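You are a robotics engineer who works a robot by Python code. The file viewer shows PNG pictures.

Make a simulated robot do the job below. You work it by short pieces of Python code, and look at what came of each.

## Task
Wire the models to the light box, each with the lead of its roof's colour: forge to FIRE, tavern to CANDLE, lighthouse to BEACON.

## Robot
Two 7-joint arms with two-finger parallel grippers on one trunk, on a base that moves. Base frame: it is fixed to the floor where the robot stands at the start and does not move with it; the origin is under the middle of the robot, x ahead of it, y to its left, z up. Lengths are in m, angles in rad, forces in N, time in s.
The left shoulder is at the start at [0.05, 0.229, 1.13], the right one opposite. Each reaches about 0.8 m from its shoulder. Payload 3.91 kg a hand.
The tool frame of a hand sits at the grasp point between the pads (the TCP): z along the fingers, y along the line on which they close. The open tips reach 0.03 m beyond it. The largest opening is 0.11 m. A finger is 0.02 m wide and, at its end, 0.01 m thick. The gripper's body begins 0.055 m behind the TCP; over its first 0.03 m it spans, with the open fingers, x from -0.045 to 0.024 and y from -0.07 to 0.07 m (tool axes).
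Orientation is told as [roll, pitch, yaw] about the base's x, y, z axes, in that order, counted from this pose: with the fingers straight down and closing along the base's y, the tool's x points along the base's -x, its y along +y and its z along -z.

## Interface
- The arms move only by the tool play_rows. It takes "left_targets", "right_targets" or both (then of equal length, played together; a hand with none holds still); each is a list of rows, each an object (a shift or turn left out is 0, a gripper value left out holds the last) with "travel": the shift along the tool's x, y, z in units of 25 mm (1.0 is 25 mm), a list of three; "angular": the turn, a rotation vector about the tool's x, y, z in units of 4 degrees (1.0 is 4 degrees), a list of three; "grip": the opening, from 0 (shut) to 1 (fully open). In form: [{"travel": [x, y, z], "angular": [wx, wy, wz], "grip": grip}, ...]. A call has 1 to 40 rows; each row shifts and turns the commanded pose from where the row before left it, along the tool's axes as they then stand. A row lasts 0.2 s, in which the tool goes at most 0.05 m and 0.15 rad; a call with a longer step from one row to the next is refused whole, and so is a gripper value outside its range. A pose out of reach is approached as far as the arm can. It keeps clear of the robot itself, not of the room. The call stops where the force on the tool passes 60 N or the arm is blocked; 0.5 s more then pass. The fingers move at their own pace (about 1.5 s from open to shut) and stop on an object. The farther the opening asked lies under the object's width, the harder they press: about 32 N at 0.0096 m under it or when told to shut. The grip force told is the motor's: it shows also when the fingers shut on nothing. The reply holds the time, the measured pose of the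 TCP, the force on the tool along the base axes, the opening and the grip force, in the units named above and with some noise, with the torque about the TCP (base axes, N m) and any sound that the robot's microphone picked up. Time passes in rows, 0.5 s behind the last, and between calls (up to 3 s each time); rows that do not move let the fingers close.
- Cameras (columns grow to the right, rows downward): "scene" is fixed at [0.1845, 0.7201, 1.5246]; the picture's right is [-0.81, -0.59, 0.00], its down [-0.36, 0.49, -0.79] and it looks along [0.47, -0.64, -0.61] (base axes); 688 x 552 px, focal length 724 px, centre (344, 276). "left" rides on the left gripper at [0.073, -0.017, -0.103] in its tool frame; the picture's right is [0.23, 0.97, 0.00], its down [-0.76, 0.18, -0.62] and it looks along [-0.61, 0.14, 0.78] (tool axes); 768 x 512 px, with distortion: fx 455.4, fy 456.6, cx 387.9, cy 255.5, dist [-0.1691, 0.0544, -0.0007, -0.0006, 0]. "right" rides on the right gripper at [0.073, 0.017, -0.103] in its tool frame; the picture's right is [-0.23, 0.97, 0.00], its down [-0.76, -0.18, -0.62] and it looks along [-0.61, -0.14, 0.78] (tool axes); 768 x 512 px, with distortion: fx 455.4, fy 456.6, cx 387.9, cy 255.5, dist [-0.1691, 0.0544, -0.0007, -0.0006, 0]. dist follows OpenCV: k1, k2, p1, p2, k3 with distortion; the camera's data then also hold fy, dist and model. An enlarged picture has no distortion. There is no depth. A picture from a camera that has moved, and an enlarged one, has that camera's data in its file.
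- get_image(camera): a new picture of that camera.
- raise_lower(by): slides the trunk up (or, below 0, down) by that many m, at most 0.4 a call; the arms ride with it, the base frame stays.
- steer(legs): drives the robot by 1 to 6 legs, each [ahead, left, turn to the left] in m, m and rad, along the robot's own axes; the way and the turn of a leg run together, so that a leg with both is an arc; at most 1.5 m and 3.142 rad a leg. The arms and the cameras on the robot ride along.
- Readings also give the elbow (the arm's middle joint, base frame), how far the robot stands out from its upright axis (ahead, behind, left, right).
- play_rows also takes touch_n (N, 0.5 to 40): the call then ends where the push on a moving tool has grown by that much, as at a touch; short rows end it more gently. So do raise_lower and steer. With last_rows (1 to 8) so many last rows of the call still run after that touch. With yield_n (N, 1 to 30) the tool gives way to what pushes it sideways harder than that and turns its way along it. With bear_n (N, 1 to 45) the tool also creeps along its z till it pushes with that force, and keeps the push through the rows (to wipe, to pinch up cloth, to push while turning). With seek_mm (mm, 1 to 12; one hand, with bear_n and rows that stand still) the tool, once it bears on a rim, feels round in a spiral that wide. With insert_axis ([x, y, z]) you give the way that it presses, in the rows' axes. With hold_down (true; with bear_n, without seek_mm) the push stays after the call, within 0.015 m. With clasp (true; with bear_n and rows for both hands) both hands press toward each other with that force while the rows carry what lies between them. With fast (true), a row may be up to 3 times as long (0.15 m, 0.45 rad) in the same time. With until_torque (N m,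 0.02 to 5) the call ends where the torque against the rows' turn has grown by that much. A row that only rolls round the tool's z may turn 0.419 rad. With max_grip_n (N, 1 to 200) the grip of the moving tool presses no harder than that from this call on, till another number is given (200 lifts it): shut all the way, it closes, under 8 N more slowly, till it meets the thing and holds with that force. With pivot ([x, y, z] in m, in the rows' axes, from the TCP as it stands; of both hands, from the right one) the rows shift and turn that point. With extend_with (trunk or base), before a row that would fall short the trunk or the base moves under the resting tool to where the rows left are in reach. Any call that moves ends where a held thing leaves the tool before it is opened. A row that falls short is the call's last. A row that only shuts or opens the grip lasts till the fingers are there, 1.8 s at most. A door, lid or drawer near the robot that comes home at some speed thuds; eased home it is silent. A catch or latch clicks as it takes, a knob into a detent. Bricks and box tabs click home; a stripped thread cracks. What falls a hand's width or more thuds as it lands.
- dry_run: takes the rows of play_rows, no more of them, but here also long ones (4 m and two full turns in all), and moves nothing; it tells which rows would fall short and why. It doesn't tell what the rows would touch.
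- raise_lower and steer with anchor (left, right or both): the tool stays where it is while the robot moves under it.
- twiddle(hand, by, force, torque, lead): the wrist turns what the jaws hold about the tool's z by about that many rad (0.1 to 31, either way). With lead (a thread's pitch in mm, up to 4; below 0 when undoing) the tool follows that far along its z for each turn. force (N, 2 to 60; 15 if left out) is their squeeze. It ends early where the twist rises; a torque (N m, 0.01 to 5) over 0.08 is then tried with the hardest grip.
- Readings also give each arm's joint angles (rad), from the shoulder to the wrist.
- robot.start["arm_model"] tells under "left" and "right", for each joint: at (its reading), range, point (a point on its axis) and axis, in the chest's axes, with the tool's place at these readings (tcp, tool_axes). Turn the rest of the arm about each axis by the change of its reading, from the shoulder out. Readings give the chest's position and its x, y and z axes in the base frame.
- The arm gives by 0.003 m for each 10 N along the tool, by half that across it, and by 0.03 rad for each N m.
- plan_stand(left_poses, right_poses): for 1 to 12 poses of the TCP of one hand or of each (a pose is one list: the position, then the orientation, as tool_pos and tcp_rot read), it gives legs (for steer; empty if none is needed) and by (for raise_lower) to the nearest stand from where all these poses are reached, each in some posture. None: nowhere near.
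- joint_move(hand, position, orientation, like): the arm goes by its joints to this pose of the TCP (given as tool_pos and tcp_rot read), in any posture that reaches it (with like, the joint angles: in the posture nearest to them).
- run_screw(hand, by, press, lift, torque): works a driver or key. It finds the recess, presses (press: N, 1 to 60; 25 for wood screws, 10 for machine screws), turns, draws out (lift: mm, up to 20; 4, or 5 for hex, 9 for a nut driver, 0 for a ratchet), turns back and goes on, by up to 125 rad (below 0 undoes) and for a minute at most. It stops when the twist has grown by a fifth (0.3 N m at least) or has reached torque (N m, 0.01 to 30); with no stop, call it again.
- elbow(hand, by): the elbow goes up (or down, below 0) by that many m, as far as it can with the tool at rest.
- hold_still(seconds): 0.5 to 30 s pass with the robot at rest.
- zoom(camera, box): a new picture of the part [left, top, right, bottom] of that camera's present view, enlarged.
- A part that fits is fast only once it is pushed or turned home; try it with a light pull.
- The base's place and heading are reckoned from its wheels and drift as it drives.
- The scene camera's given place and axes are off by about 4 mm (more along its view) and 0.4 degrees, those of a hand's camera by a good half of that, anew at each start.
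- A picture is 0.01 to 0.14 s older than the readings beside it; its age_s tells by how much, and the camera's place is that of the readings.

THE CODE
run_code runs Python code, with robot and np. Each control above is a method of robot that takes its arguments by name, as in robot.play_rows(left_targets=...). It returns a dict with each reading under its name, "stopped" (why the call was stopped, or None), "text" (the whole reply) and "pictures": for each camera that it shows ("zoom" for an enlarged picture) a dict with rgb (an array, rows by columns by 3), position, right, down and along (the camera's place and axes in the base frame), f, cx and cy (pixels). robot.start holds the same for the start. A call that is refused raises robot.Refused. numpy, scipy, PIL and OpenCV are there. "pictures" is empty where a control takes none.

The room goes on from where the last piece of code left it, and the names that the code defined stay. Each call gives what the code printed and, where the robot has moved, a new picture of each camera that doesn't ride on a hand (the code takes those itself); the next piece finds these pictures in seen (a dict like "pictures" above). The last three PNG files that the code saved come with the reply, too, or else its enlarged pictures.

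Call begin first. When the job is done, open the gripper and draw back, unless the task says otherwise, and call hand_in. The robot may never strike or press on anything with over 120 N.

Request:
begin()

```text
The code runs in /workdir/runs/start0.
clock: 0.0
left_tool_pos: [0.3146, 0.2722, 1.1001]
left_tcp_rot: [0.001, 0.001, 0.0]
left_wrist_force: [-0.2, -0.3, 0.3]
left_ft_torque: [-0.03, -0.01, -0.02]
left_finger_gap: 0.11
left_grasp_force: 0.0
left_joint angles: [-0.183, 2.15, 0.571, 2.201, -0.916, 1.487, -2.318]
left_elbow: [0.0994, 0.483, 1.303]
right_tool_pos: [0.3497, -0.0434, 1.1361]
right_tcp_rot: [0.0, 0.001, -0.001]
right_wrist_force: [-0.6, 0.2, 0.0]
right_ft_torque: [0.0, 0.03, 0.02]
right_finger_gap: 0.1101
right_grasp_force: 0.0
right_joint angles: [1.864, 0.374, -1.244, 1.831, -1.175, 1.901, -1.571]
right_elbow: [0.3284, -0.3239, 1.2184]
trunk travel left (down, up): [-0.35, 0.153]
robot x, y, heading: [0.0017, 0.0022, -0.002]
stands out: [0.404, 0.295, 0.556, 0.386]
chest position: [0.0004, 0.0004, 1.1299]
chest axes: [[1.0, 0.0, 0.0], [0.0, 1.0, 0.0], [0.0, 0.0, 1.0]]
at 0 s; pictures: scene
```

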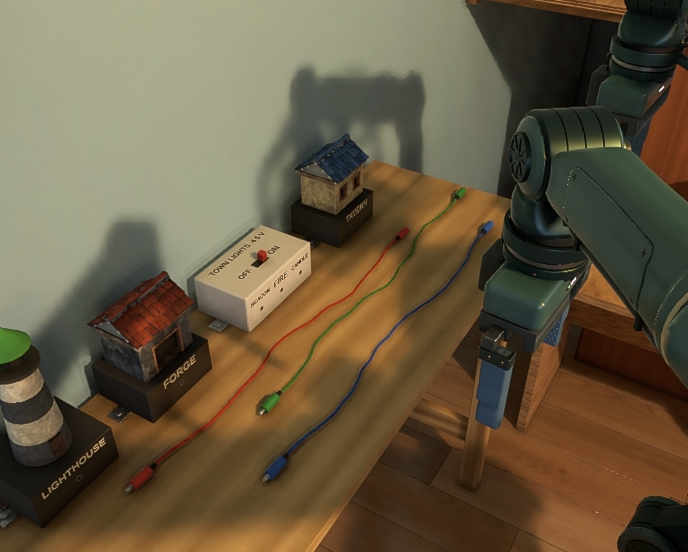

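```python
from PIL import Image
import json
def save(p,name):
    Image.fromarray(p['rgb']).save(name)
print(robot.start.keys())
print(robot.start['arm_model'])
for c in ['left','right']:
    r=robot.get_image(camera=c)
    p=r['pictures'][c]
    print({k:v for k,v in p.items() if k!='rgb'})
    save(p,c+'.png')
r=robot.zoom(camera='scene',box=[180,200,340,340])
print(r['text'])
save(r['pictures']['zoom'],'z.png')
print({k:v for k,v in r['pictures']['zoom'].items() if k!='rgb'})
```

```text
dict_keys(['stopped', 'text', 'clock', 'left_tool_pos', 'left_tcp_rot', 'left_wrist_force', 'left_ft_torque', 'left_finger_gap', 'left_grasp_force', 'left_joint angles', 'left_elbow', 'right_tool_pos', 'right_tcp_rot', 'right_wrist_force', 'right_ft_torque', 'right_finger_gap', 'right_grasp_force', 'right_joint angles', 'right_elbow', 'trunk travel left (down, up)', 'robot x, y, heading', 'stands out', 'chest position', 'chest axes', 'pictures', 'arm_model'])
{'left': {'at': [-0.18396, 2.15077, 0.57107, 2.20086, -0.91612, 1.48789, -2.3171], 'range': [[-1.15192, 2.96706], [-0.40143, 2.56563], [-2.56563, 2.56563], [0.03491, 2.51327], [-2.86234, 2.86234], [-2.00713, 2.00713], [-3.00197, 3.00197]], 'point': [[0.05, 0.1646, 0.0], [0.05, 0.229, 0.0], [0.0593, 0.3068, 0.0501], [0.0993, 0.4824, 0.1728], [0.1765, 0.4221, 0.177], [0.3144, 0.2728, 0.1602], [0.3144, 0.2728, 0.1052]], 'axis': [[0.0, -1.0, 0.0], [0.9831, 0.0, -0.1829], [-0.1002, -0.8365, -0.5387], [0.4026, 0.461, -0.7908], [-0.6761, 0.7322, 0.0826], [0.7347, 0.6784, -0.0004], [0.0001, 0.0004, 1.0]], 'slides': [False, False, False, False, False, False, False], 'tcp': [0.3144, 0.2727, -0.0298], 'tool_axes': [[-1.0, 0.0006, 0.0001], [0.0006, 1.0, -0.0004], [-0.0001, -0.0004, -1.0]]}, 'right': {'at': [1.86419, 0.37315, -1.24442, 1.8305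, -1.17496, 1.89997, -1.57097], 'range': [[-1.15192, 2.96706], [-0.40143, 2.56563], [-2.56563, 2.56563], [0.03491, 2.51327], [-2.86234, 2.86234], [-2.00713, 2.00713], [-3.00197, 3.00197]], 'point': [[0.05, -0.1646, 0.0], [0.05, -0.229, 0.0], [0.1329, -0.2629, 0.0251], [0.3311, -0.3244, 0.0916], [0.3496, -0.2361, 0.13], [0.3498, -0.0431, 0.1961], [0.3498, -0.043, 0.1411]], 'axis': [[0.0, -1.0, 0.0], [0.2893, 0.0, -0.9572], [0.8914, -0.3645, 0.2694], [-0.3859, -0.2985, 0.8729], [0.001, 0.9461, 0.3239], [-1.0, 0.001, -0.0001], [0.0001, 0.0008, -1.0]], 'slides': [False, False, False, False, False, False, False], 'tcp': [0.3498, -0.0429, 0.0061], 'tool_axes': [[-1.0, 0.0009, -0.0001], [0.0009, 1.0, 0.0008], [0.0001, 0.0008, -1.0]]}}
{'position': array([0.2403, 0.2544, 1.2025]), 'right': array([-2.265e-01,  9.740e-01, -2.000e-04]), 'down': array([0.7619, 0.1773, 0.6229]), 'along': array([ 0.6068,  0.1409, -0.7823]), 'f': 455.4, 'cx': 387.9, 'cy': 255.5, 'fy': 456.6, 'dist': array([-0.1691,  0.0544, -0.0007, -0.0006,  0.    ]), 'model': 'radial', 'age_s': 0.032}
{'position': array([ 0.2759, -0.0264,  1.2379]), 'right': array([0.2286, 0.9735, 0.0013]), 'down': array([ 0.7611, -0.1795,  0.6233]), 'along': array([ 0.607 , -0.1414, -0.7819]), 'f': 455.4, 'cx': 387.9, 'cy': 255.5, 'fy': 456.6, 'dist': array([-0.1691,  0.0544, -0.0007, -0.0006,  0.    ]), 'model': 'radial', 'age_s': 0.023}
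3.94 times; it has an f, cx and cy of its own
{'position': array([0.1845, 0.7201, 1.5246]), 'right': array([-0.8097, -0.5869,  0.    ]), 'down': array([-0.3567,  0.4921, -0.7941]), 'along': array([ 0.466 , -0.6429, -0.6078]), 'f': 2853.9, 'cx': 675.2, 'cy': 299.7, 'age_s': 0.019}
at 0 s; pictures: left.png, right.png, z.png
```

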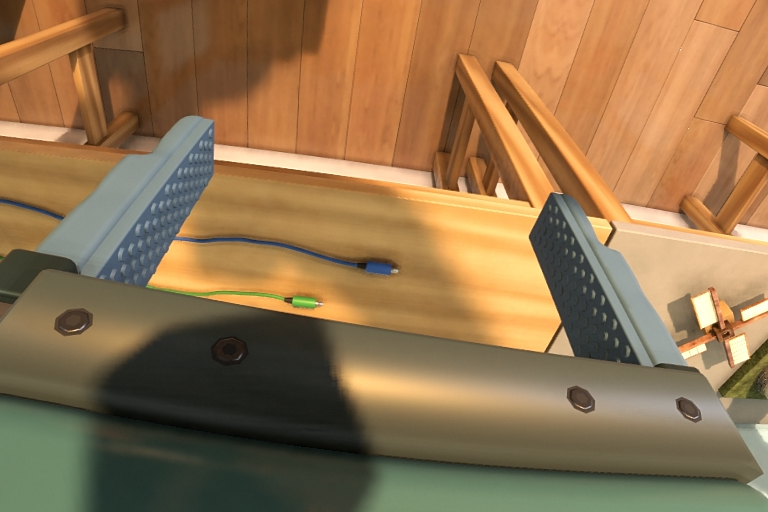

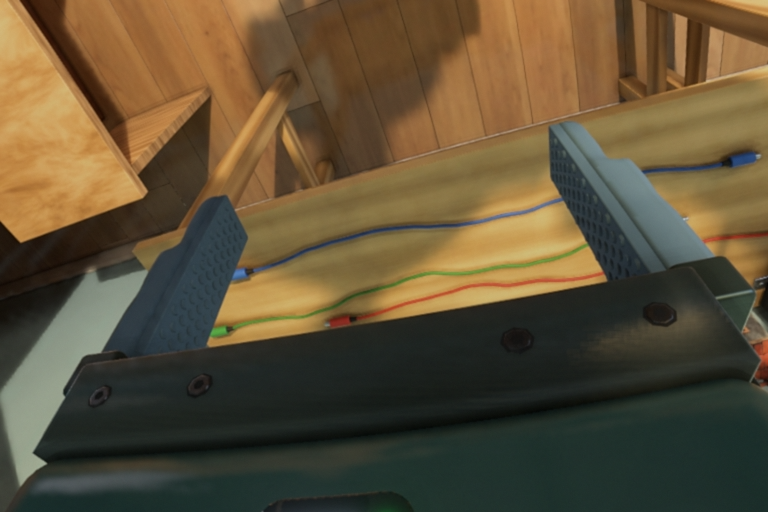

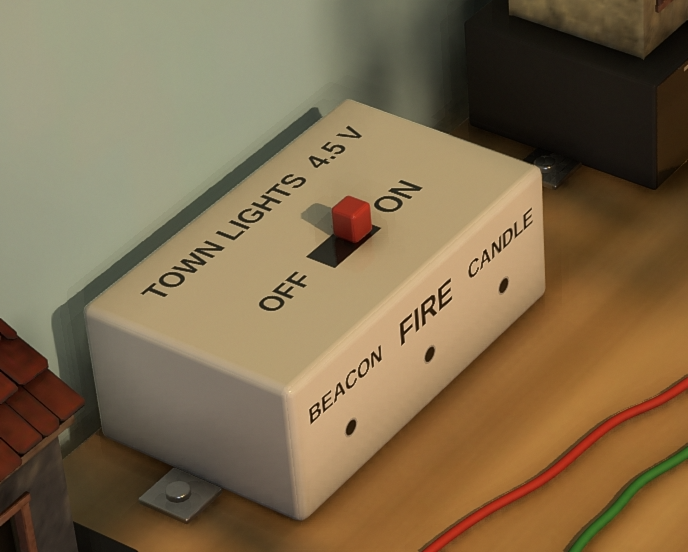

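```python
Z={}
def zm(cam,box,name):
    r=robot.zoom(camera=cam,box=box)
    p=r['pictures']['zoom']; Z[name]=p; save(p,name+'.png'); return p
zm('scene',[0,320,250,520],'z1');zm('scene',[110,380,310,540],'z2');zm('scene',[290,120,510,296],'z3')
```

```text
at 0 s; pictures: z1.png, z2.png, z3.png
```

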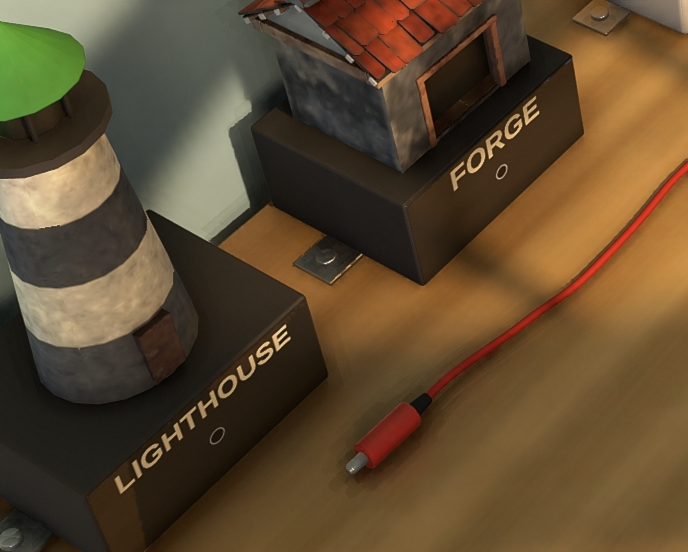

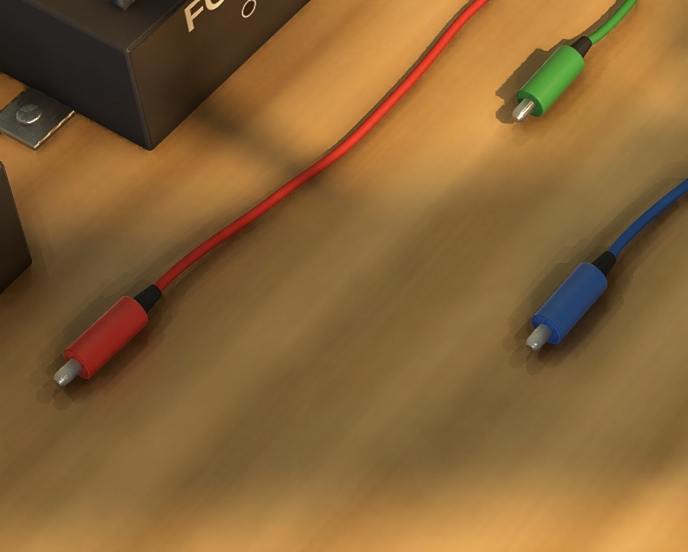

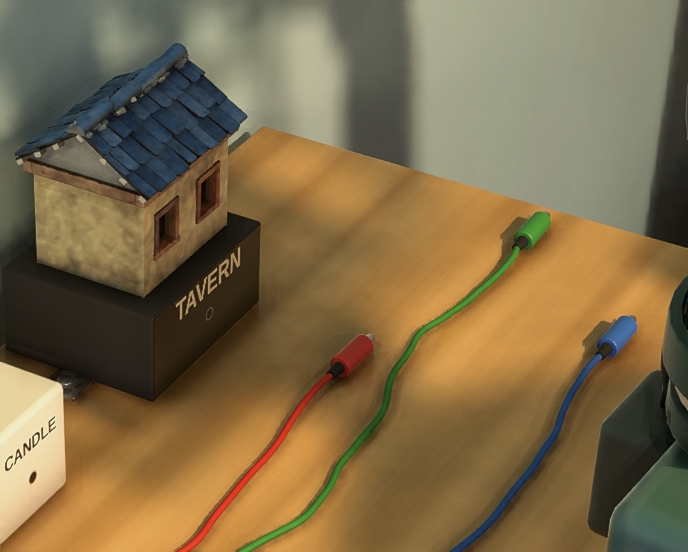

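```python
import cv2
from scipy.spatial.transform import Rotation as Rot
np.set_printoptions(precision=4,suppress=True,linewidth=150)
def ray(p,u,v):
    if 'dist' in p and p.get('dist') is not None and np.any(np.array(p['dist'])!=0):
        K=np.array([[p['f'],0,p['cx']],[0,p.get('fy',p['f']),p['cy']],[0,0,1]])
        x,y=cv2.undistortPointsIter(np.array([[[u,v]]],float),K,np.array(p['dist']),None,None,(3,100,1e-9))[0,0]
    else:
        x=(u-p['cx'])/p['f']; y=(v-p['cy'])/p.get('fy',p['f'])
    d=np.array(p['along'])+x*np.array(p['right'])+y*np.array(p['down'])
    return np.array(p['position']),d/np.linalg.norm(d)
def proj(p,X):
    d=np.array(X)-p['position']
    x=d@p['right']/(d@p['along']); y=d@p['down']/(d@p['along'])
    if 'dist' in p and p.get('dist') is not None:
        k1,k2,p1,p2,k3=p['dist']; r2=x*x+y*y; s=1+k1*r2+k2*r2*r2+k3*r2**3
        x,y=x*s+2*p1*x*y+p2*(r2+2*x*x), y*s+p1*(r2+2*y*y)+2*p2*x*y
    return np.array([p['cx']+p['f']*x,p['cy']+p.get('fy',p['f'])*y])
def tri(obs):
    A=np.zeros((3,3));b=np.zeros(3);rs=[ray(*o) for o in obs]
    for o,d in rs:
        M=np.eye(3)-np.outer(d,d);A+=M;b+=M@o
    X=np.linalg.solve(A,b)
    return X,np.array([np.linalg.norm(np.cross(X-o,d)) for o,d in rs])
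def onz(p,u,v,z):
    o,d=ray(p,u,v);return o+d*(z-o[2])/d[2]
def onx(p,u,v,x):
    o,d=ray(p,u,v);return o+d*(x-o[0])/d[0]
L0=robot.get_image(camera='left')['pictures']['left'];R0=robot.get_image(camera='right')['pictures']['right']
S0=robot.start['pictures']['scene']
print(tri([(Z['z2'],570,303),(L0,378,268),(R0,742,158)]))
print(tri([(Z['z2'],552,80),(L0,305,302)]))
print(tri([(Z['z3'],353,355),(R0,340,322)]))
print(tri([(Z['z3'],534,230),(R0,218,332)]))
```

```text
(array([0.5713, 0.3202, 0.8055]), array([0.006 , 0.0024, 0.004 ]))
(array([0.6506, 0.2421, 0.8015]), array([0.0036, 0.0036]))
(array([ 0.7196, -0.199 ,  0.8037]), array([0.0052, 0.0052]))
(array([ 0.7054, -0.3851,  0.7999]), array([0.0054, 0.0054]))
at 0 s; pictures: none, as the robot has not moved
```

```python
zt=0.797
for n,p,u,v,z in [('redL',Z['z2'],107,337,zt+.007),('greenL',Z['z2'],552,80,zt+.007),('blueL',Z['z2'],570,303,zt+.007),
 ('redR',Z['z3'],353,355,zt+.007),('greenR',Z['z3'],534,230,zt+.007),('blueR',Z['z3'],618,335,zt+.007),
 ('LH front R',Z['z1'],327,376,zt),('forge FL',Z['z1'],423,286,zt),('forge FR',Z['z1'],583,133,zt),('forge BL',Z['z1'],272,205,zt),
 ('tav FL',Z['z3'],153,401,zt),('tav FR',Z['z3'],259,302,zt),('table corner',Z['z3'],262,126,zt),
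 ('box FL',S0,249,332,zt),('box FR',S0,311,274,zt),('edge',S0,318,548,zt),('edge',S0,440,370,zt),('edge',S0,500,197,zt)]:
    print(n,onz(p,u,v,z))
```

```text
redL [0.7004 0.4235 0.804 ]
greenL [0.6529 0.2409 0.804 ]
blueL [0.5789 0.3176 0.804 ]
redR [ 0.7256 -0.2045  0.804 ]
greenR [ 0.7088 -0.3862  0.804 ]
blueR [ 0.6133 -0.3113  0.804 ]
LH front R [0.7526 0.4151 0.797 ]
forge FL [0.7574 0.3531 0.797 ]
forge FR [0.7681 0.2344 0.797 ]
forge BL [0.8574 0.3612 0.797 ]
tav FL [ 0.7967 -0.1094  0.797 ]
tav FR [ 0.806  -0.2283  0.797 ]
table corner [ 0.9262 -0.4092  0.797 ]
box FL [0.7767 0.1463 0.797 ]
box FR [ 0.7899 -0.0218  0.797 ]
edge [0.4744 0.3693 0.797 ]
edge [0.5041 0.0479 0.797 ]
edge [ 0.6458 -0.4291  0.797 ]
at 0 s; pictures: none, as the robot has not moved
```

```python
RB=np.diag([-1.,1,-1])
def Rof(rpy): return Rot.from_euler('xyz',rpy).as_matrix()@RB
def rpyof(R): return Rot.from_matrix(R@RB.T).as_euler('xyz')
def Rty(tilt,yaw,roll=0): return Rof(np.radians([roll,-tilt,yaw]))
ST={'r':robot.start}
def upd(r):
    if 'left_tool_pos' in r: ST['r']=r
    return r
def pose(h):
    r=ST['r']; return np.array(r[h+'_tool_pos']),Rof(r[h+'_tcp_rot'])
def mkrows(p0,R0_,wps,step=0.03,astep=0.12,grip=None):
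    rows=[];p,R=p0.copy(),R0_.copy()
    for p1,R1 in wps:
        p1=np.array(p1,float)
        rv=Rot.from_matrix(R.T@R1).as_rotvec()
        n=max(1,int(np.ceil(max(np.linalg.norm(p1-p)/step,np.linalg.norm(rv)/astep))))
        dp=(p1-p)/n; dR=Rot.from_rotvec(rv/n).as_matrix()
        for i in range(n):
            row={'travel':(R.T@dp/0.025).tolist(),'angular':(rv/n/np.radians(4)).tolist()}
            if grip is not None: row['grip']=grip
            rows.append(row); R=R@dR
        p=p1;R=R1
    return rows
def brief(r,h):
    print(h,'pos',np.array(r[h+'_tool_pos']),'rpy',np.degrees(r[h+'_tcp_rot']).round(1),'F',r[h+'_wrist_force'],'gap',r[h+'_finger_gap'],'gf',r[h+'_grasp_force'],'stopped',r['stopped'])
print(onz(S0,650,520,0.15),onz(S0,650,500,0.25),onz(S0,470,485,0.0))
def P(p,R): return list(p)+list(rpyof(R))
def tcp_from_G(G,R,d=0.024): return np.array(G)-d*R[:,2]
lp=[P(tcp_from_G(G,Rty(25,y)),Rty(25,y)) for G,y in [((0.70,0.42,0.804),95),((0.653,0.24,0.804),100),((0.579,0.318,0.804),95),((0.735,0.475,0.82),5),((0.75,0.29,0.82),5),((0.775,0.01,0.82),5)]]
rp=[P(tcp_from_G(G,Rty(25,y)),Rty(25,y)) for G,y in [((0.726,-0.2,0.804),-85),((0.709,-0.386,0.804),-85),((0.613,-0.311,0.804),-85),((0.79,-0.17,0.82),5),((0.77,0.06,0.82),5),((0.765,0.11,0.82),5)]]
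print(robot.plan_stand(left_poses=lp,right_poses=rp)['text'])
print(robot.plan_stand(left_poses=lp)['text'])
print(robot.plan_stand(right_poses=rp)['text'])
```

```text
[ 0.1899 -0.4184  0.15  ] [ 0.2044 -0.383   0.25  ] [ 0.5889 -0.3781  0.    ]
legs: [[0.3, 0.0, 0.0]]
by: 0.0
legs: [[0.225, 0.0, 0.0]]
by: 0.0
legs: [[0.225, 0.075, 0.0]]
by: 0.0
at 0 s; pictures: scene
```

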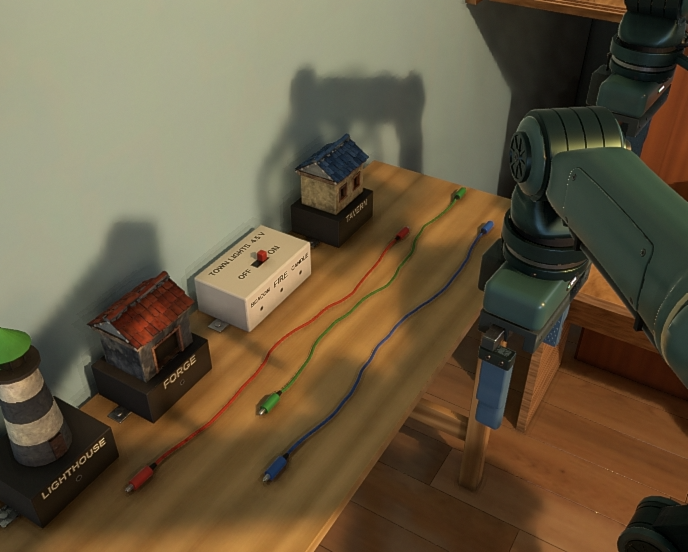

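```python
r=upd(robot.steer(legs=[[0.15,0.05,0.087]]))
print(r['text'])
```

```text
clock: 1.7
left_tool_pos: [0.4384, 0.3541, 1.1]
left_tcp_rot: [0.002, 0.001, 0.081]
left_wrist_force: [0.4, -0.3, -0.4]
left_ft_torque: [0.0, 0.0, -0.02]
left_finger_gap: 0.11
left_grasp_force: 0.0
left_joint angles: [-0.183, 2.15, 0.571, 2.201, -0.916, 1.487, -2.316]
left_elbow: [0.2062, 0.544, 1.3015]
right_tool_pos: [0.5005, 0.0415, 1.1362]
right_tcp_rot: [-0.001, 0.0, 0.081]
right_wrist_force: [0.4, -0.3, 0.7]
right_ft_torque: [-0.02, 0.02, -0.01]
right_finger_gap: 0.1101
right_grasp_force: 0.0
right_joint angles: [1.864, 0.374, -1.244, 1.831, -1.175, 1.901, -1.571]
right_elbow: [0.5059, -0.2409, 1.2198]
trunk travel left (down, up): [-0.35, 0.153]
robot x, y, heading: [0.1492, 0.0568, 0.084]
stands out: [0.404, 0.295, 0.556, 0.386]
chest position: [0.1488, 0.0548, 1.1295]
chest axes: [[0.9965, 0.0832, -0.0004], [-0.0832, 0.9965, -0.0002], [0.0003, 0.0002, 1.0]]
at 2 s; pictures: scene
```

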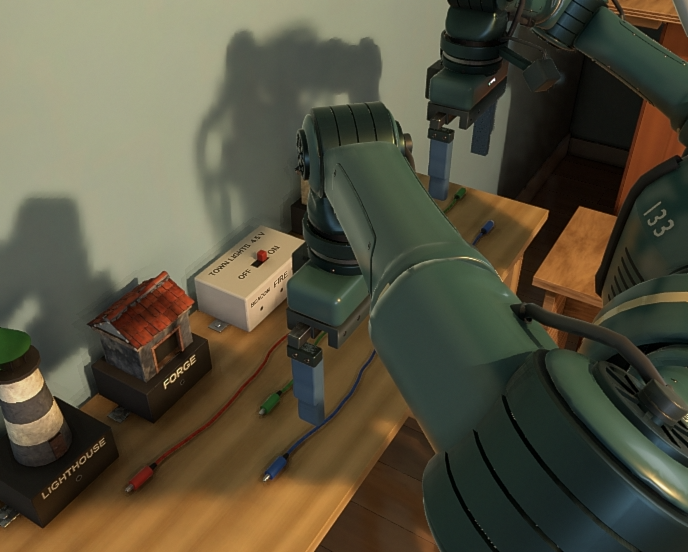

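```python
def go(h,wps,step=0.03,astep=0.12,grip=None,dry=False,quiet=False,**kw):
    p,R=pose(h)
    rows=mkrows(p,R,wps,step,astep,grip)
    if dry:
        t=robot.dry_run(**{h+'_targets':rows})['text']; print(t); return t
    for i in range(0,len(rows),40):
        r=upd(robot.play_rows(**{h+'_targets':rows[i:i+40]},**kw))
        if r['stopped']: break
    if not quiet: brief(r,h)
    if r['stopped'] or 'short' in r['text'] or 'sound' in r['text']: print(r['text'])
    return r
PI={}
def snap(c,name):
    r=robot.get_image(camera=c); p=r['pictures'][c]
    if c!='scene': p['tool']=pose(c)
    PI[name]=p; save(p,name+'.png'); return p
snap('left','L1');snap('right','R1')
p,R=pose('right')
go('right',[(p+[0.0,0,0],Rty(-40,5))],dry=True)
```

```text
every row is in reach
at 2 s; pictures: scene, L1.png, R1.png
```

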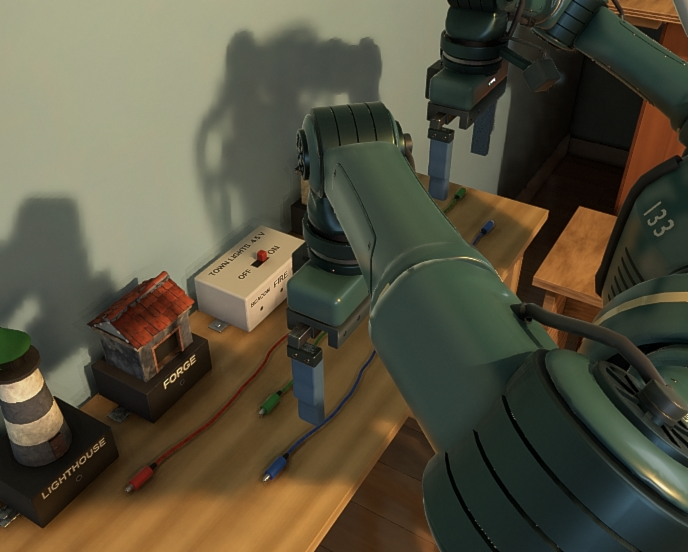

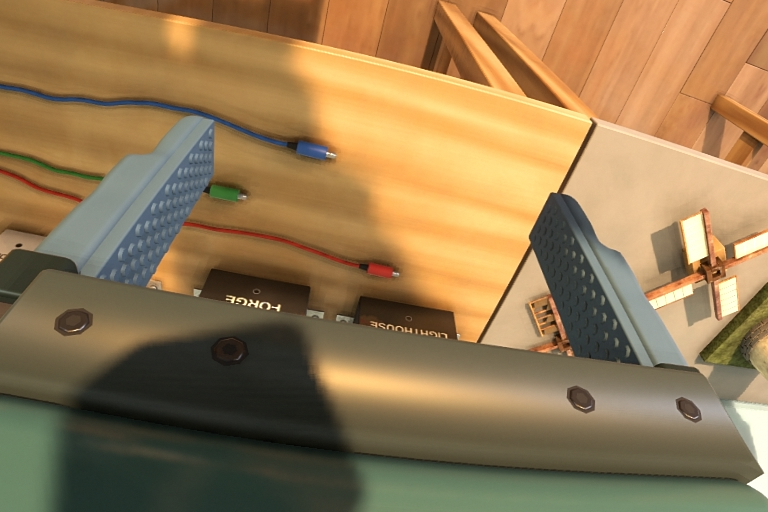

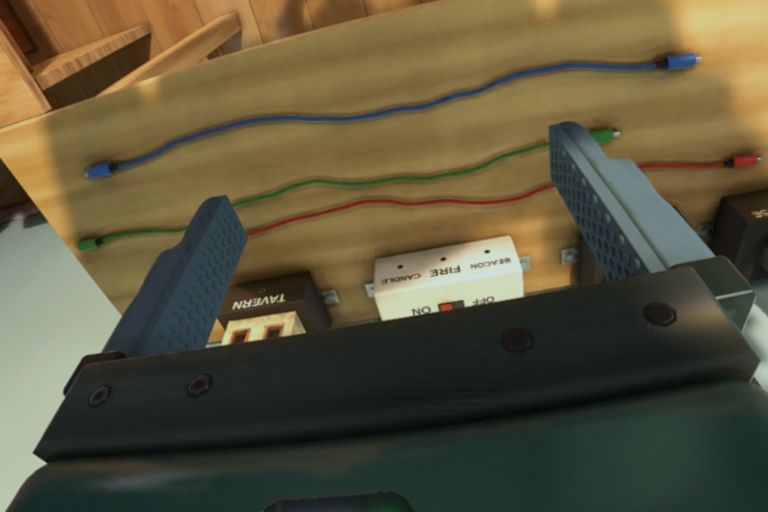

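```python
p,R=pose('right'); pR_home=p.copy()
go('right',[(p,Rty(-40,5))])
snap('right','R2')
```

```text
right pos [0.5012 0.0426 1.1374] rpy [ 0.2 40.2  5.3] F [0.7, 1.0, -0.3] gap 0.1101 gf 0.1 stopped None
at 3 s; pictures: scene, R2.png
```

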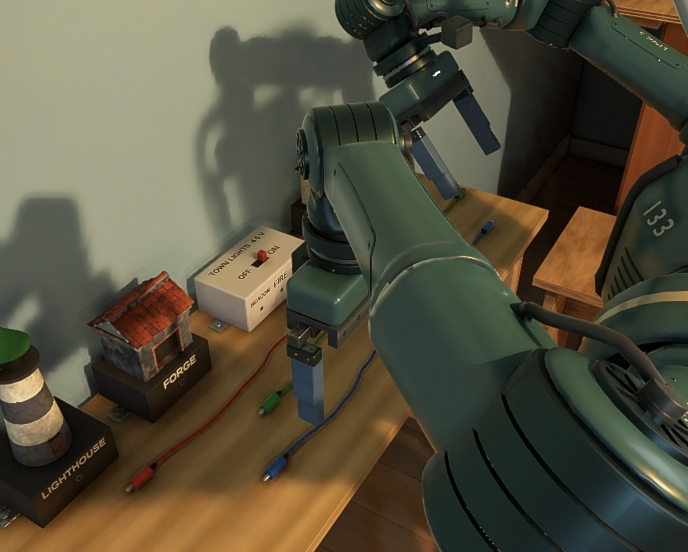

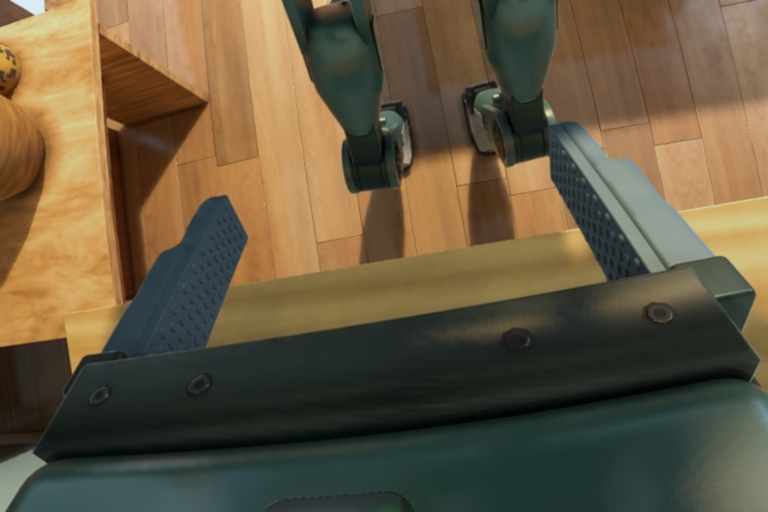

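```python
p=PI['R2']
print(onz(p,372,190,0.45),onz(p,372,190,0.6),onz(p,400,259,0.797),onz(p,120,303,0.797),onz(p,700,207,0.797))
go('right',[(pR_home,Rty(0,5))])
r=upd(robot.steer(legs=[[0.095,0.0,0.0]]))
print(r['text'])
snap('left','L3');snap('right','R3')
```

```text
[ 0.3653 -0.0735  0.45  ] [ 0.3919 -0.0487  0.6   ] [0.5011 0.0069 0.797 ] [ 0.5247 -0.3344  0.797 ] [0.4758 0.3178 0.797 ]
right pos [0.4992 0.0404 1.1355] rpy [ 0.2 -0.1  5.2] F [1.0, 0.2, 0.5] gap 0.1101 gf 0.0 stopped None
clock: 6.4
left_tool_pos: [0.5324, 0.3613, 1.0993]
left_tcp_rot: [0.002, 0.001, 0.081]
left_wrist_force: [0.7, -0.8, 0.3]
left_ft_torque: [0.03, 0.02, -0.02]
left_finger_gap: 0.11
left_grasp_force: 0.0
left_joint angles: [-0.183, 2.15, 0.571, 2.201, -0.916, 1.487, -2.316]
left_elbow: [0.2964, 0.5509, 1.3021]
right_tool_pos: [0.5924, 0.0486, 1.1348]
right_tcp_rot: [0.002, 0.001, 0.087]
right_wrist_force: [0.8, -0.1, -0.3]
right_ft_torque: [-0.01, 0.03, 0.0]
right_finger_gap: 0.1101
right_grasp_force: 0.0
right_joint angles: [2.135, 0.419, -1.555, 1.836, -1.009, 1.663, -1.698]
right_elbow: [0.5621, -0.247, 1.2858]
trunk travel left (down, up): [-0.35, 0.153]
robot x, y, heading: [0.2419, 0.0677, 0.083]
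stands out: [0.395, 0.295, 0.556, 0.39]
chest position: [0.2399, 0.0636, 1.1303]
chest axes: [[0.9966, 0.0829, -0.0004], [-0.0829, 0.9966, 0.0], [0.0004, 0.0, 1.0]]
at 6 s; pictures: scene, L3.png, R3.png
```

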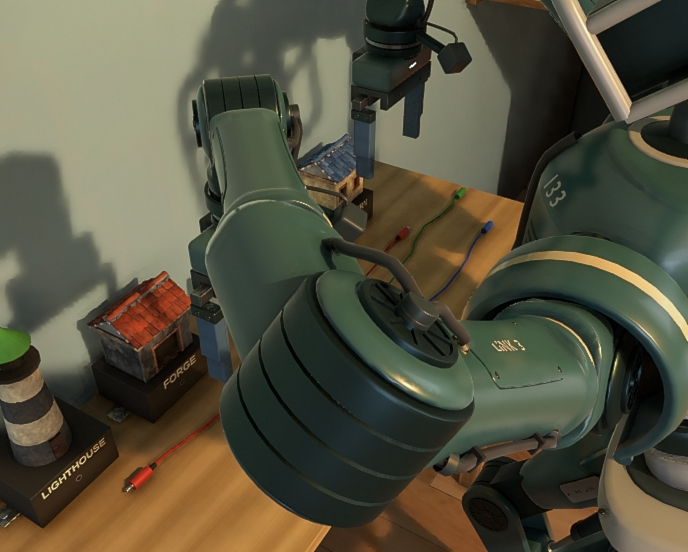

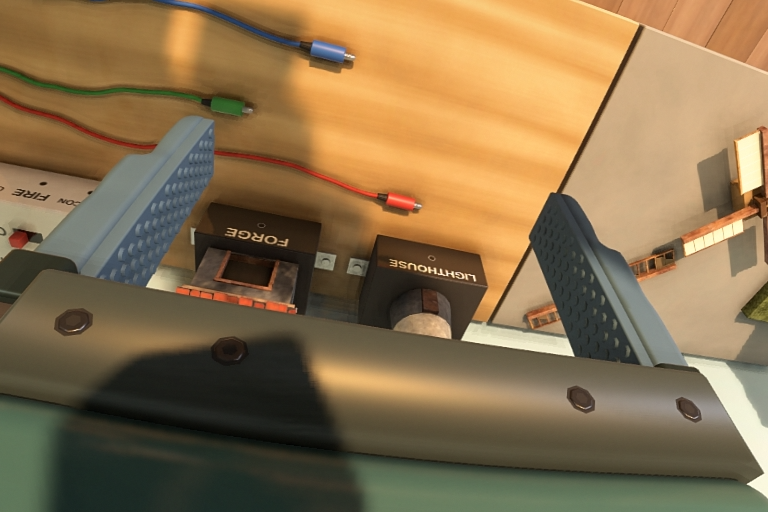

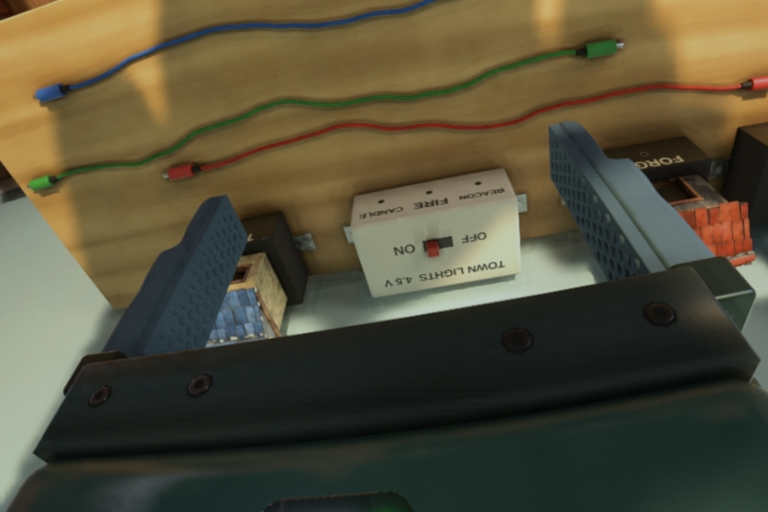

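```python
go('right',[((0.57,-0.17,1.10),Rty(0,5))])
viewsL=[((0.62,0.36,0.98),0,5),((0.62,0.42,0.95),15,5),((0.62,0.28,0.93),20,10),((0.63,0.22,0.97),0,35),((0.66,0.28,1.0),0,70),((0.62,0.20,0.95),15,5),((0.62,0.10,0.94),15,5)]
p,R=pose('left')
print(robot.dry_run(left_targets=mkrows(p,R,[(v[0],Rty(v[1],v[2])) for v in viewsL],0.1,0.4))['text'])
```

```text
right pos [ 0.5697 -0.1698  1.1   ] rpy [0.2 0.  5. ] F [0.0, 0.4, 0.6] gap 0.1101 gf 0.1 stopped None
left hand would fall short: row 13, 14 (row 13: joint 1, 2 at its end (1 is at the shoulder); short by 0.047 m and 0.0 rad; another posture of the arm reaches the last pose; with extend_with the robot looks for a place from which the rows are in reach)
at 8 s; pictures: scene
```

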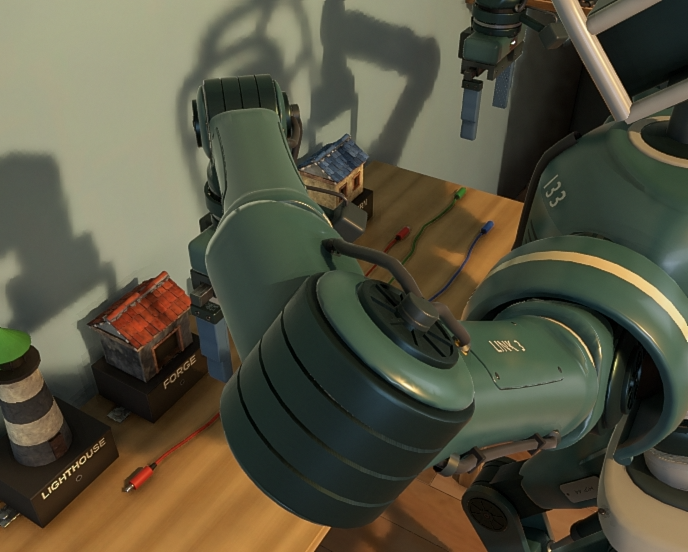

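```python
from scipy.optimize import least_squares
AM=robot.start['arm_model']
def fk(h,q,full=False):
    m=AM[h]; R=np.eye(3); t=np.zeros(3); pts=[]
    for i in range(7):
        a=np.array(m['axis'][i]); a/=np.linalg.norm(a); pt=np.array(m['point'][i])
        pts.append(R@pt+t)
        Ri=Rot.from_rotvec(a*(q[i]-m['at'][i])).as_matrix()
        t=t+R@(pt-Ri@pt); R=R@Ri
    p=R@np.array(m['tcp'])+t; Rt=R@np.array(m['tool_axes']).T
    C=np.array(ST['r']['chest axes']).T; c=np.array(ST['r']['chest position'])
    if full: return C@p+c,C@Rt,[C@x+c for x in pts]
    return C@p+c,C@Rt
def ik(h,p,R,q0,w=0.002):
    rg=np.array(AM[h]['range'])
    def f(q):
        pp,RR=fk(h,q)
        return np.r_[(pp-p),0.3*Rot.from_matrix(R.T@RR).as_rotvec(),w*(q-q0)]
    s=least_squares(f,np.clip(q0,rg[:,0]+.02,rg[:,1]-.02),bounds=(rg[:,0]+.01,rg[:,1]-.01))
    return s.x,np.linalg.norm(s.fun[:6])
print(fk('left',ST['r']['left_joint angles'])[0],pose('left')[0])
print(fk('right',ST['r']['right_joint angles'])[0],pose('right')[0],ST['r']['right_joint angles'])
tl=[((0.70,0.42,0.804),95),((0.653,0.24,0.804),100),((0.579,0.318,0.804),95),((0.735,0.475,0.82),5),((0.75,0.29,0.82),5),((0.775,0.01,0.82),5)]
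for q0 in [np.array(ST['r']['left_joint angles']),np.array([1.6,0.7,1.3,1.5,1.0,1.4,-2.0]),np.array([1.6,0.7,-1.3,1.5,-1.0,1.4,-2.0])]:
    print('q0',q0)
    for G,y in tl:
        R=Rty(25,y); q,e=ik('left',tcp_from_G(G,R),R,q0); print(G,y,q.round(2),round(e,4),'elbow',fk('left',q,True)[2][3].round(2))
tr=[((0.726,-0.2,0.804),-85),((0.709,-0.386,0.804),-85),((0.613,-0.311,0.804),-85),((0.79,-0.17,0.82),5),((0.77,0.06,0.82),5),((0.765,0.11,0.82),5)]
q0=np.array(ST['r']['right_joint angles'])
for G,y in tr:
    R=Rty(25,y); q,e=ik('right',tcp_from_G(G,R),R,q0); print(G,y,q.round(2),round(e,4),'elbow',fk('right',q,True)[2][3].round(2))
```

```text
[0.5306 0.3617 1.1003] [0.5325 0.3614 1.0994]
[ 0.5686 -0.1695  1.1003] [ 0.5697 -0.1698  1.1   ] [2.105, 1.187, -1.546, 2.227, -1.08, 1.845, -2.032]
q0 [-0.183  2.15   0.571  2.201 -0.916  1.489 -2.318]
(0.7, 0.42, 0.804) 95 [-1.14  2.56  0.55  1.71 -1.55  1.09 -0.58] 0.0334 elbow [0.5  0.48 1.22]
(0.653, 0.24, 0.804) 100 [-1.14  2.56  0.82  2.03 -1.54  1.21 -0.18] 0.1106 elbow [0.5  0.48 1.23]
(0.579, 0.318, 0.804) 95 [-1.14  2.56  0.67  2.16 -1.68  1.21 -0.11] 0.0404 elbow [0.5  0.48 1.23]
(0.735, 0.475, 0.82) 5 [-1.09  2.2   0.49  1.72 -1.78  0.54 -2.25] 0.0 elbow [0.43 0.55 1.2 ]
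(0.75, 0.29, 0.82) 5 [-1.14  2.56  0.65  1.89 -1.98  0.68 -1.64] 0.0248 elbow [0.5  0.48 1.23]
(0.775, 0.01, 0.82) 5 [-1.14  2.56  0.96  2.07 -1.93  0.76 -1.55] 0.2231 elbow [0.5  0.47 1.23]
q0 [ 1.6  0.7  1.3  1.5  1.   1.4 -2. ]
(0.7, 0.42, 0.804) 95 [ 1.87 -0.39  2.56  1.48  0.5   0.62 -1.85] 0.0298 elbow [0.56 0.21 1.2 ]
(0.653, 0.24, 0.804) 100 [ 1.26 -0.39  2.56  0.04  0.1   1.72 -1.01] 0.1421 elbow [0.55 0.21 1.03]
(0.579, 0.318, 0.804) 95 [ 1.97 -0.39  2.56  1.92  1.17  0.55 -2.62] 0.1471 elbow [0.55 0.21 1.23]
(0.735, 0.475, 0.82) 5 [ 2.   -0.13  2.56  1.72  1.81  0.6   1.41] 0.0001 elbow [0.56 0.29 1.24]
(0.75, 0.29, 0.82) 5 [ 1.93 -0.39  2.56  1.62  1.74  0.72  1.8 ] 0.0851 elbow [0.56 0.21 1.22]
(0.775, 0.01, 0.82) 5 [ 1.37 -0.39  2.56  0.18  0.87  0.93  2.99] 0.2006 elbow [0.56 0.21 1.06]
q0 [ 1.6  0.7 -1.3  1.5 -1.   1.4 -2. ]
(0.7, 0.42, 0.804) 95 [ 1.41  0.76 -1.76  1.58 -1.97  1.61 -0.68] 0.0 elbow [0.49 0.51 1.09]
(0.653, 0.24, 0.804) 100 [ 1.45  0.37 -1.84  1.65 -1.78  1.7  -0.16] 0.0 elbow [0.56 0.41 1.09]
(0.579, 0.318, 0.804) 95 [ 1.31  0.72 -1.74  2.06 -1.98  1.8  -0.18] 0.0001 elbow [0.49 0.51 1.06]
(0.735, 0.475, 0.82) 5 [ 1.33  1.18 -1.63  1.72 -2.    0.95 -2.44] 0.0 elbow [0.38 0.58 1.1 ]
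(0.75, 0.29, 0.82) 5 [ 1.38  0.77 -1.69  1.82 -2.19  1.17 -1.93] 0.0 elbow [0.48 0.52 1.08]
(0.775, 0.01, 0.82) 5 [ 1.5  -0.11 -1.87  1.23 -2.    1.21 -1.64] 0.0 elbow [0.58 0.27 1.1 ]
(0.726, -0.2, 0.804) -85 [ 1.5   0.77 -1.89  1.7  -1.92  1.57 -0.57] 0.0 elbow [ 0.56 -0.34  1.11]
(0.709, -0.386, 0.804) -85 [ 1.53  1.2  -1.95  1.69 -2.02  1.4  -0.96] 0.0 elbow [ 0.46 -0.43  1.12]
(0.613, -0.311, 0.804) -85 [ 1.49  1.28 -1.96  2.13 -2.12  1.55 -0.61] 0.0 elbow [ 0.44 -0.44  1.11]
(0.79, -0.17, 0.82) 5 [ 1.5   0.99 -1.86  1.81 -2.08  0.98 -2.13] 0.0 elbow [ 0.51 -0.39  1.11]
(0.77, 0.06, 0.82) 5 [ 1.49  0.36 -1.84  1.65 -2.13  1.2  -1.68] 0.0 elbow [ 0.61 -0.23  1.1 ]
(0.765, 0.11, 0.82) 5 [ 1.5   0.21 -1.85  1.54 -2.09  1.21 -1.64] 0.0 elbow [ 0.62 -0.18  1.1 ]
at 8 s; pictures: none, as the robot has not moved
```

```python
qa=np.array(ST['r']['left_joint angles'])
pt=np.array([0.58,0.38,1.08]);Rt=Rty(5,10)
qb,e=ik('left',pt,Rt,np.array([1.9,1.1,-1.5,2.1,-1.2,1.6,-2.2]));print(qb,e)
for s in np.linspace(0,1,9):
    p,R,pts=fk('left',qa+(qb-qa)*s,True);print(p.round(3),R[:,2].round(2),pts[3].round(2))
```

```text
[ 1.9685  1.2017 -1.5259  2.1164 -1.301   1.802  -2.1031] 3.391667406242641e-06
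[0.531 0.362 1.1  ] [-0. -0. -1.] [0.3  0.55 1.3 ]
[0.522 0.407 1.105] [ 0.06 -0.05 -1.  ] [0.25 0.57 1.27]
[0.515 0.435 1.099] [ 0.1  -0.11 -0.99] [0.23 0.59 1.24]
[0.514 0.446 1.085] [ 0.12 -0.19 -0.97] [0.22 0.6  1.19]
[0.522 0.441 1.072] [ 0.12 -0.25 -0.96] [0.24 0.6  1.16]
[0.536 0.426 1.063] [ 0.11 -0.27 -0.96] [0.27 0.61 1.14]
[0.553 0.406 1.061] [ 0.08 -0.24 -0.97] [0.3  0.6  1.13]
[0.568 0.389 1.067] [ 0.07 -0.14 -0.99] [0.34 0.6  1.15]
[0.58 0.38 1.08] [ 0.09  0.02 -1.  ] [0.37 0.59 1.18]
at 8 s; pictures: none, as the robot has not moved
```

```python
r=upd(robot.joint_move(hand='left',position=pt.tolist(),orientation=rpyof(Rt).tolist(),like=qb.tolist()))
brief(r,'left');print(r['left_joint angles'],r['left_elbow'])
p,R=pose('left')
print(robot.dry_run(left_targets=mkrows(p,R,[(v[0],Rty(v[1],v[2])) for v in viewsL],0.1,0.4))['text'])
```

```text
left pos [0.5797 0.3794 1.0797] rpy [-0.2 -5.  10.1] F [-0.8, 0.6, -0.4] gap 0.11 gf 0.1 stopped None
[2.035, 1.208, -1.606, 2.121, -1.292, 1.772, -2.112] [0.3642, 0.5854, 1.1889]
every row is in reach
at 13 s; pictures: scene
```

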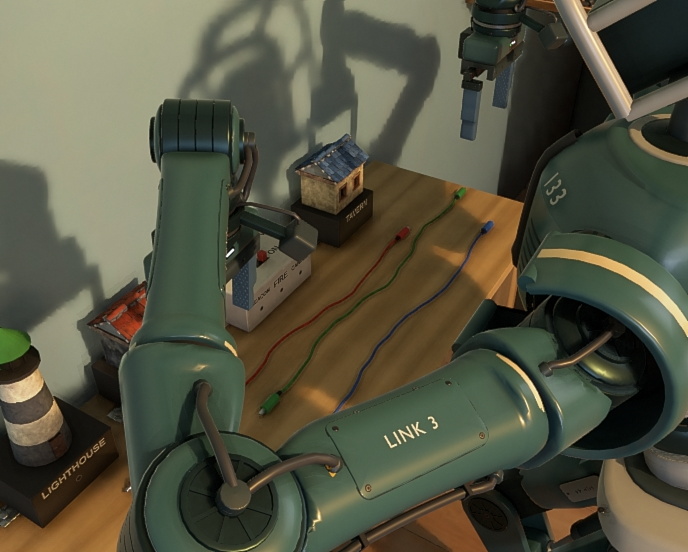

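```python
def settle(): return upd(robot.hold_still(seconds=0.5))
def sheet(names,out,cols=2,rot=False):
    ims=[PI[n]['rgb'] for n in names]
    if rot: ims=[im[::-1,::-1] for im in ims]
    while len(ims)%cols: ims.append(np.zeros_like(ims[0]))
    Image.fromarray(np.vstack([np.hstack(ims[i:i+cols]) for i in range(0,len(ims),cols)])).save(out)
for i,v in enumerate(viewsL):
    go('left',[(v[0],Rty(v[1],v[2]))]); settle(); snap('left',f'CL{i}')
    print(ST['r']['left_elbow'],ST['r']['chest position'])
sheet([f'CL{i}' for i in range(4)],'s1.png');sheet([f'CL{i}' for i in range(4,7)],'s2.png')
```

```text
left pos [0.6216 0.3614 0.9814] rpy [0.1 0.1 4.9] F [-0.8, 0.0, 0.3] gap 0.11 gf 0.0 stopped None
[0.4102, 0.5714, 1.1682] [0.2412, 0.0644, 1.1306]
left pos [0.6198 0.4203 0.9493] rpy [  0.5 -14.9   4.8] F [-0.2, 0.5, -0.3] gap 0.11 gf 0.0 stopped None
[0.3363, 0.6006, 1.1439] [0.2413, 0.0644, 1.1306]
left pos [0.6198 0.2803 0.9317] rpy [  0.2 -20.3   9.8] F [0.2, 0.7, -0.3] gap 0.11 gf 0.1 stopped None
[0.4494, 0.5448, 1.1559] [0.2411, 0.0622, 1.1285]
left pos [0.6298 0.2191 0.9697] rpy [-0.1  0.1 35. ] F [0.2, -0.2, 0.4] gap 0.11 gf 0.1 stopped None
[0.5088, 0.493, 1.1684] [0.2411, 0.0622, 1.1285]
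left pos [0.6596 0.2805 0.9999] rpy [-0.1  0.3 70.2] F [-0.2, -0.1, 0.0] gap 0.11 gf 0.0 stopped None
[0.4761, 0.5202, 1.1772] [0.2411, 0.0622, 1.1285]
left pos [0.62   0.201  0.9521] rpy [  0.5 -15.1   4.4] F [0.1, -0.5, 0.2] gap 0.11 gf 0.1 stopped None
[0.5118, 0.4871, 1.1754] [0.2408, 0.0628, 1.1321]
left pos [0.6207 0.0985 0.9374] rpy [  0.3 -15.2   5.4] F [-0.4, -1.1, 0.5] gap 0.11 gf 0.1 stopped None
[0.5656, 0.3908, 1.1628] [0.2408, 0.0628, 1.1321]
at 27 s; pictures: scene, CL6.png, s1.png, s2.png
```

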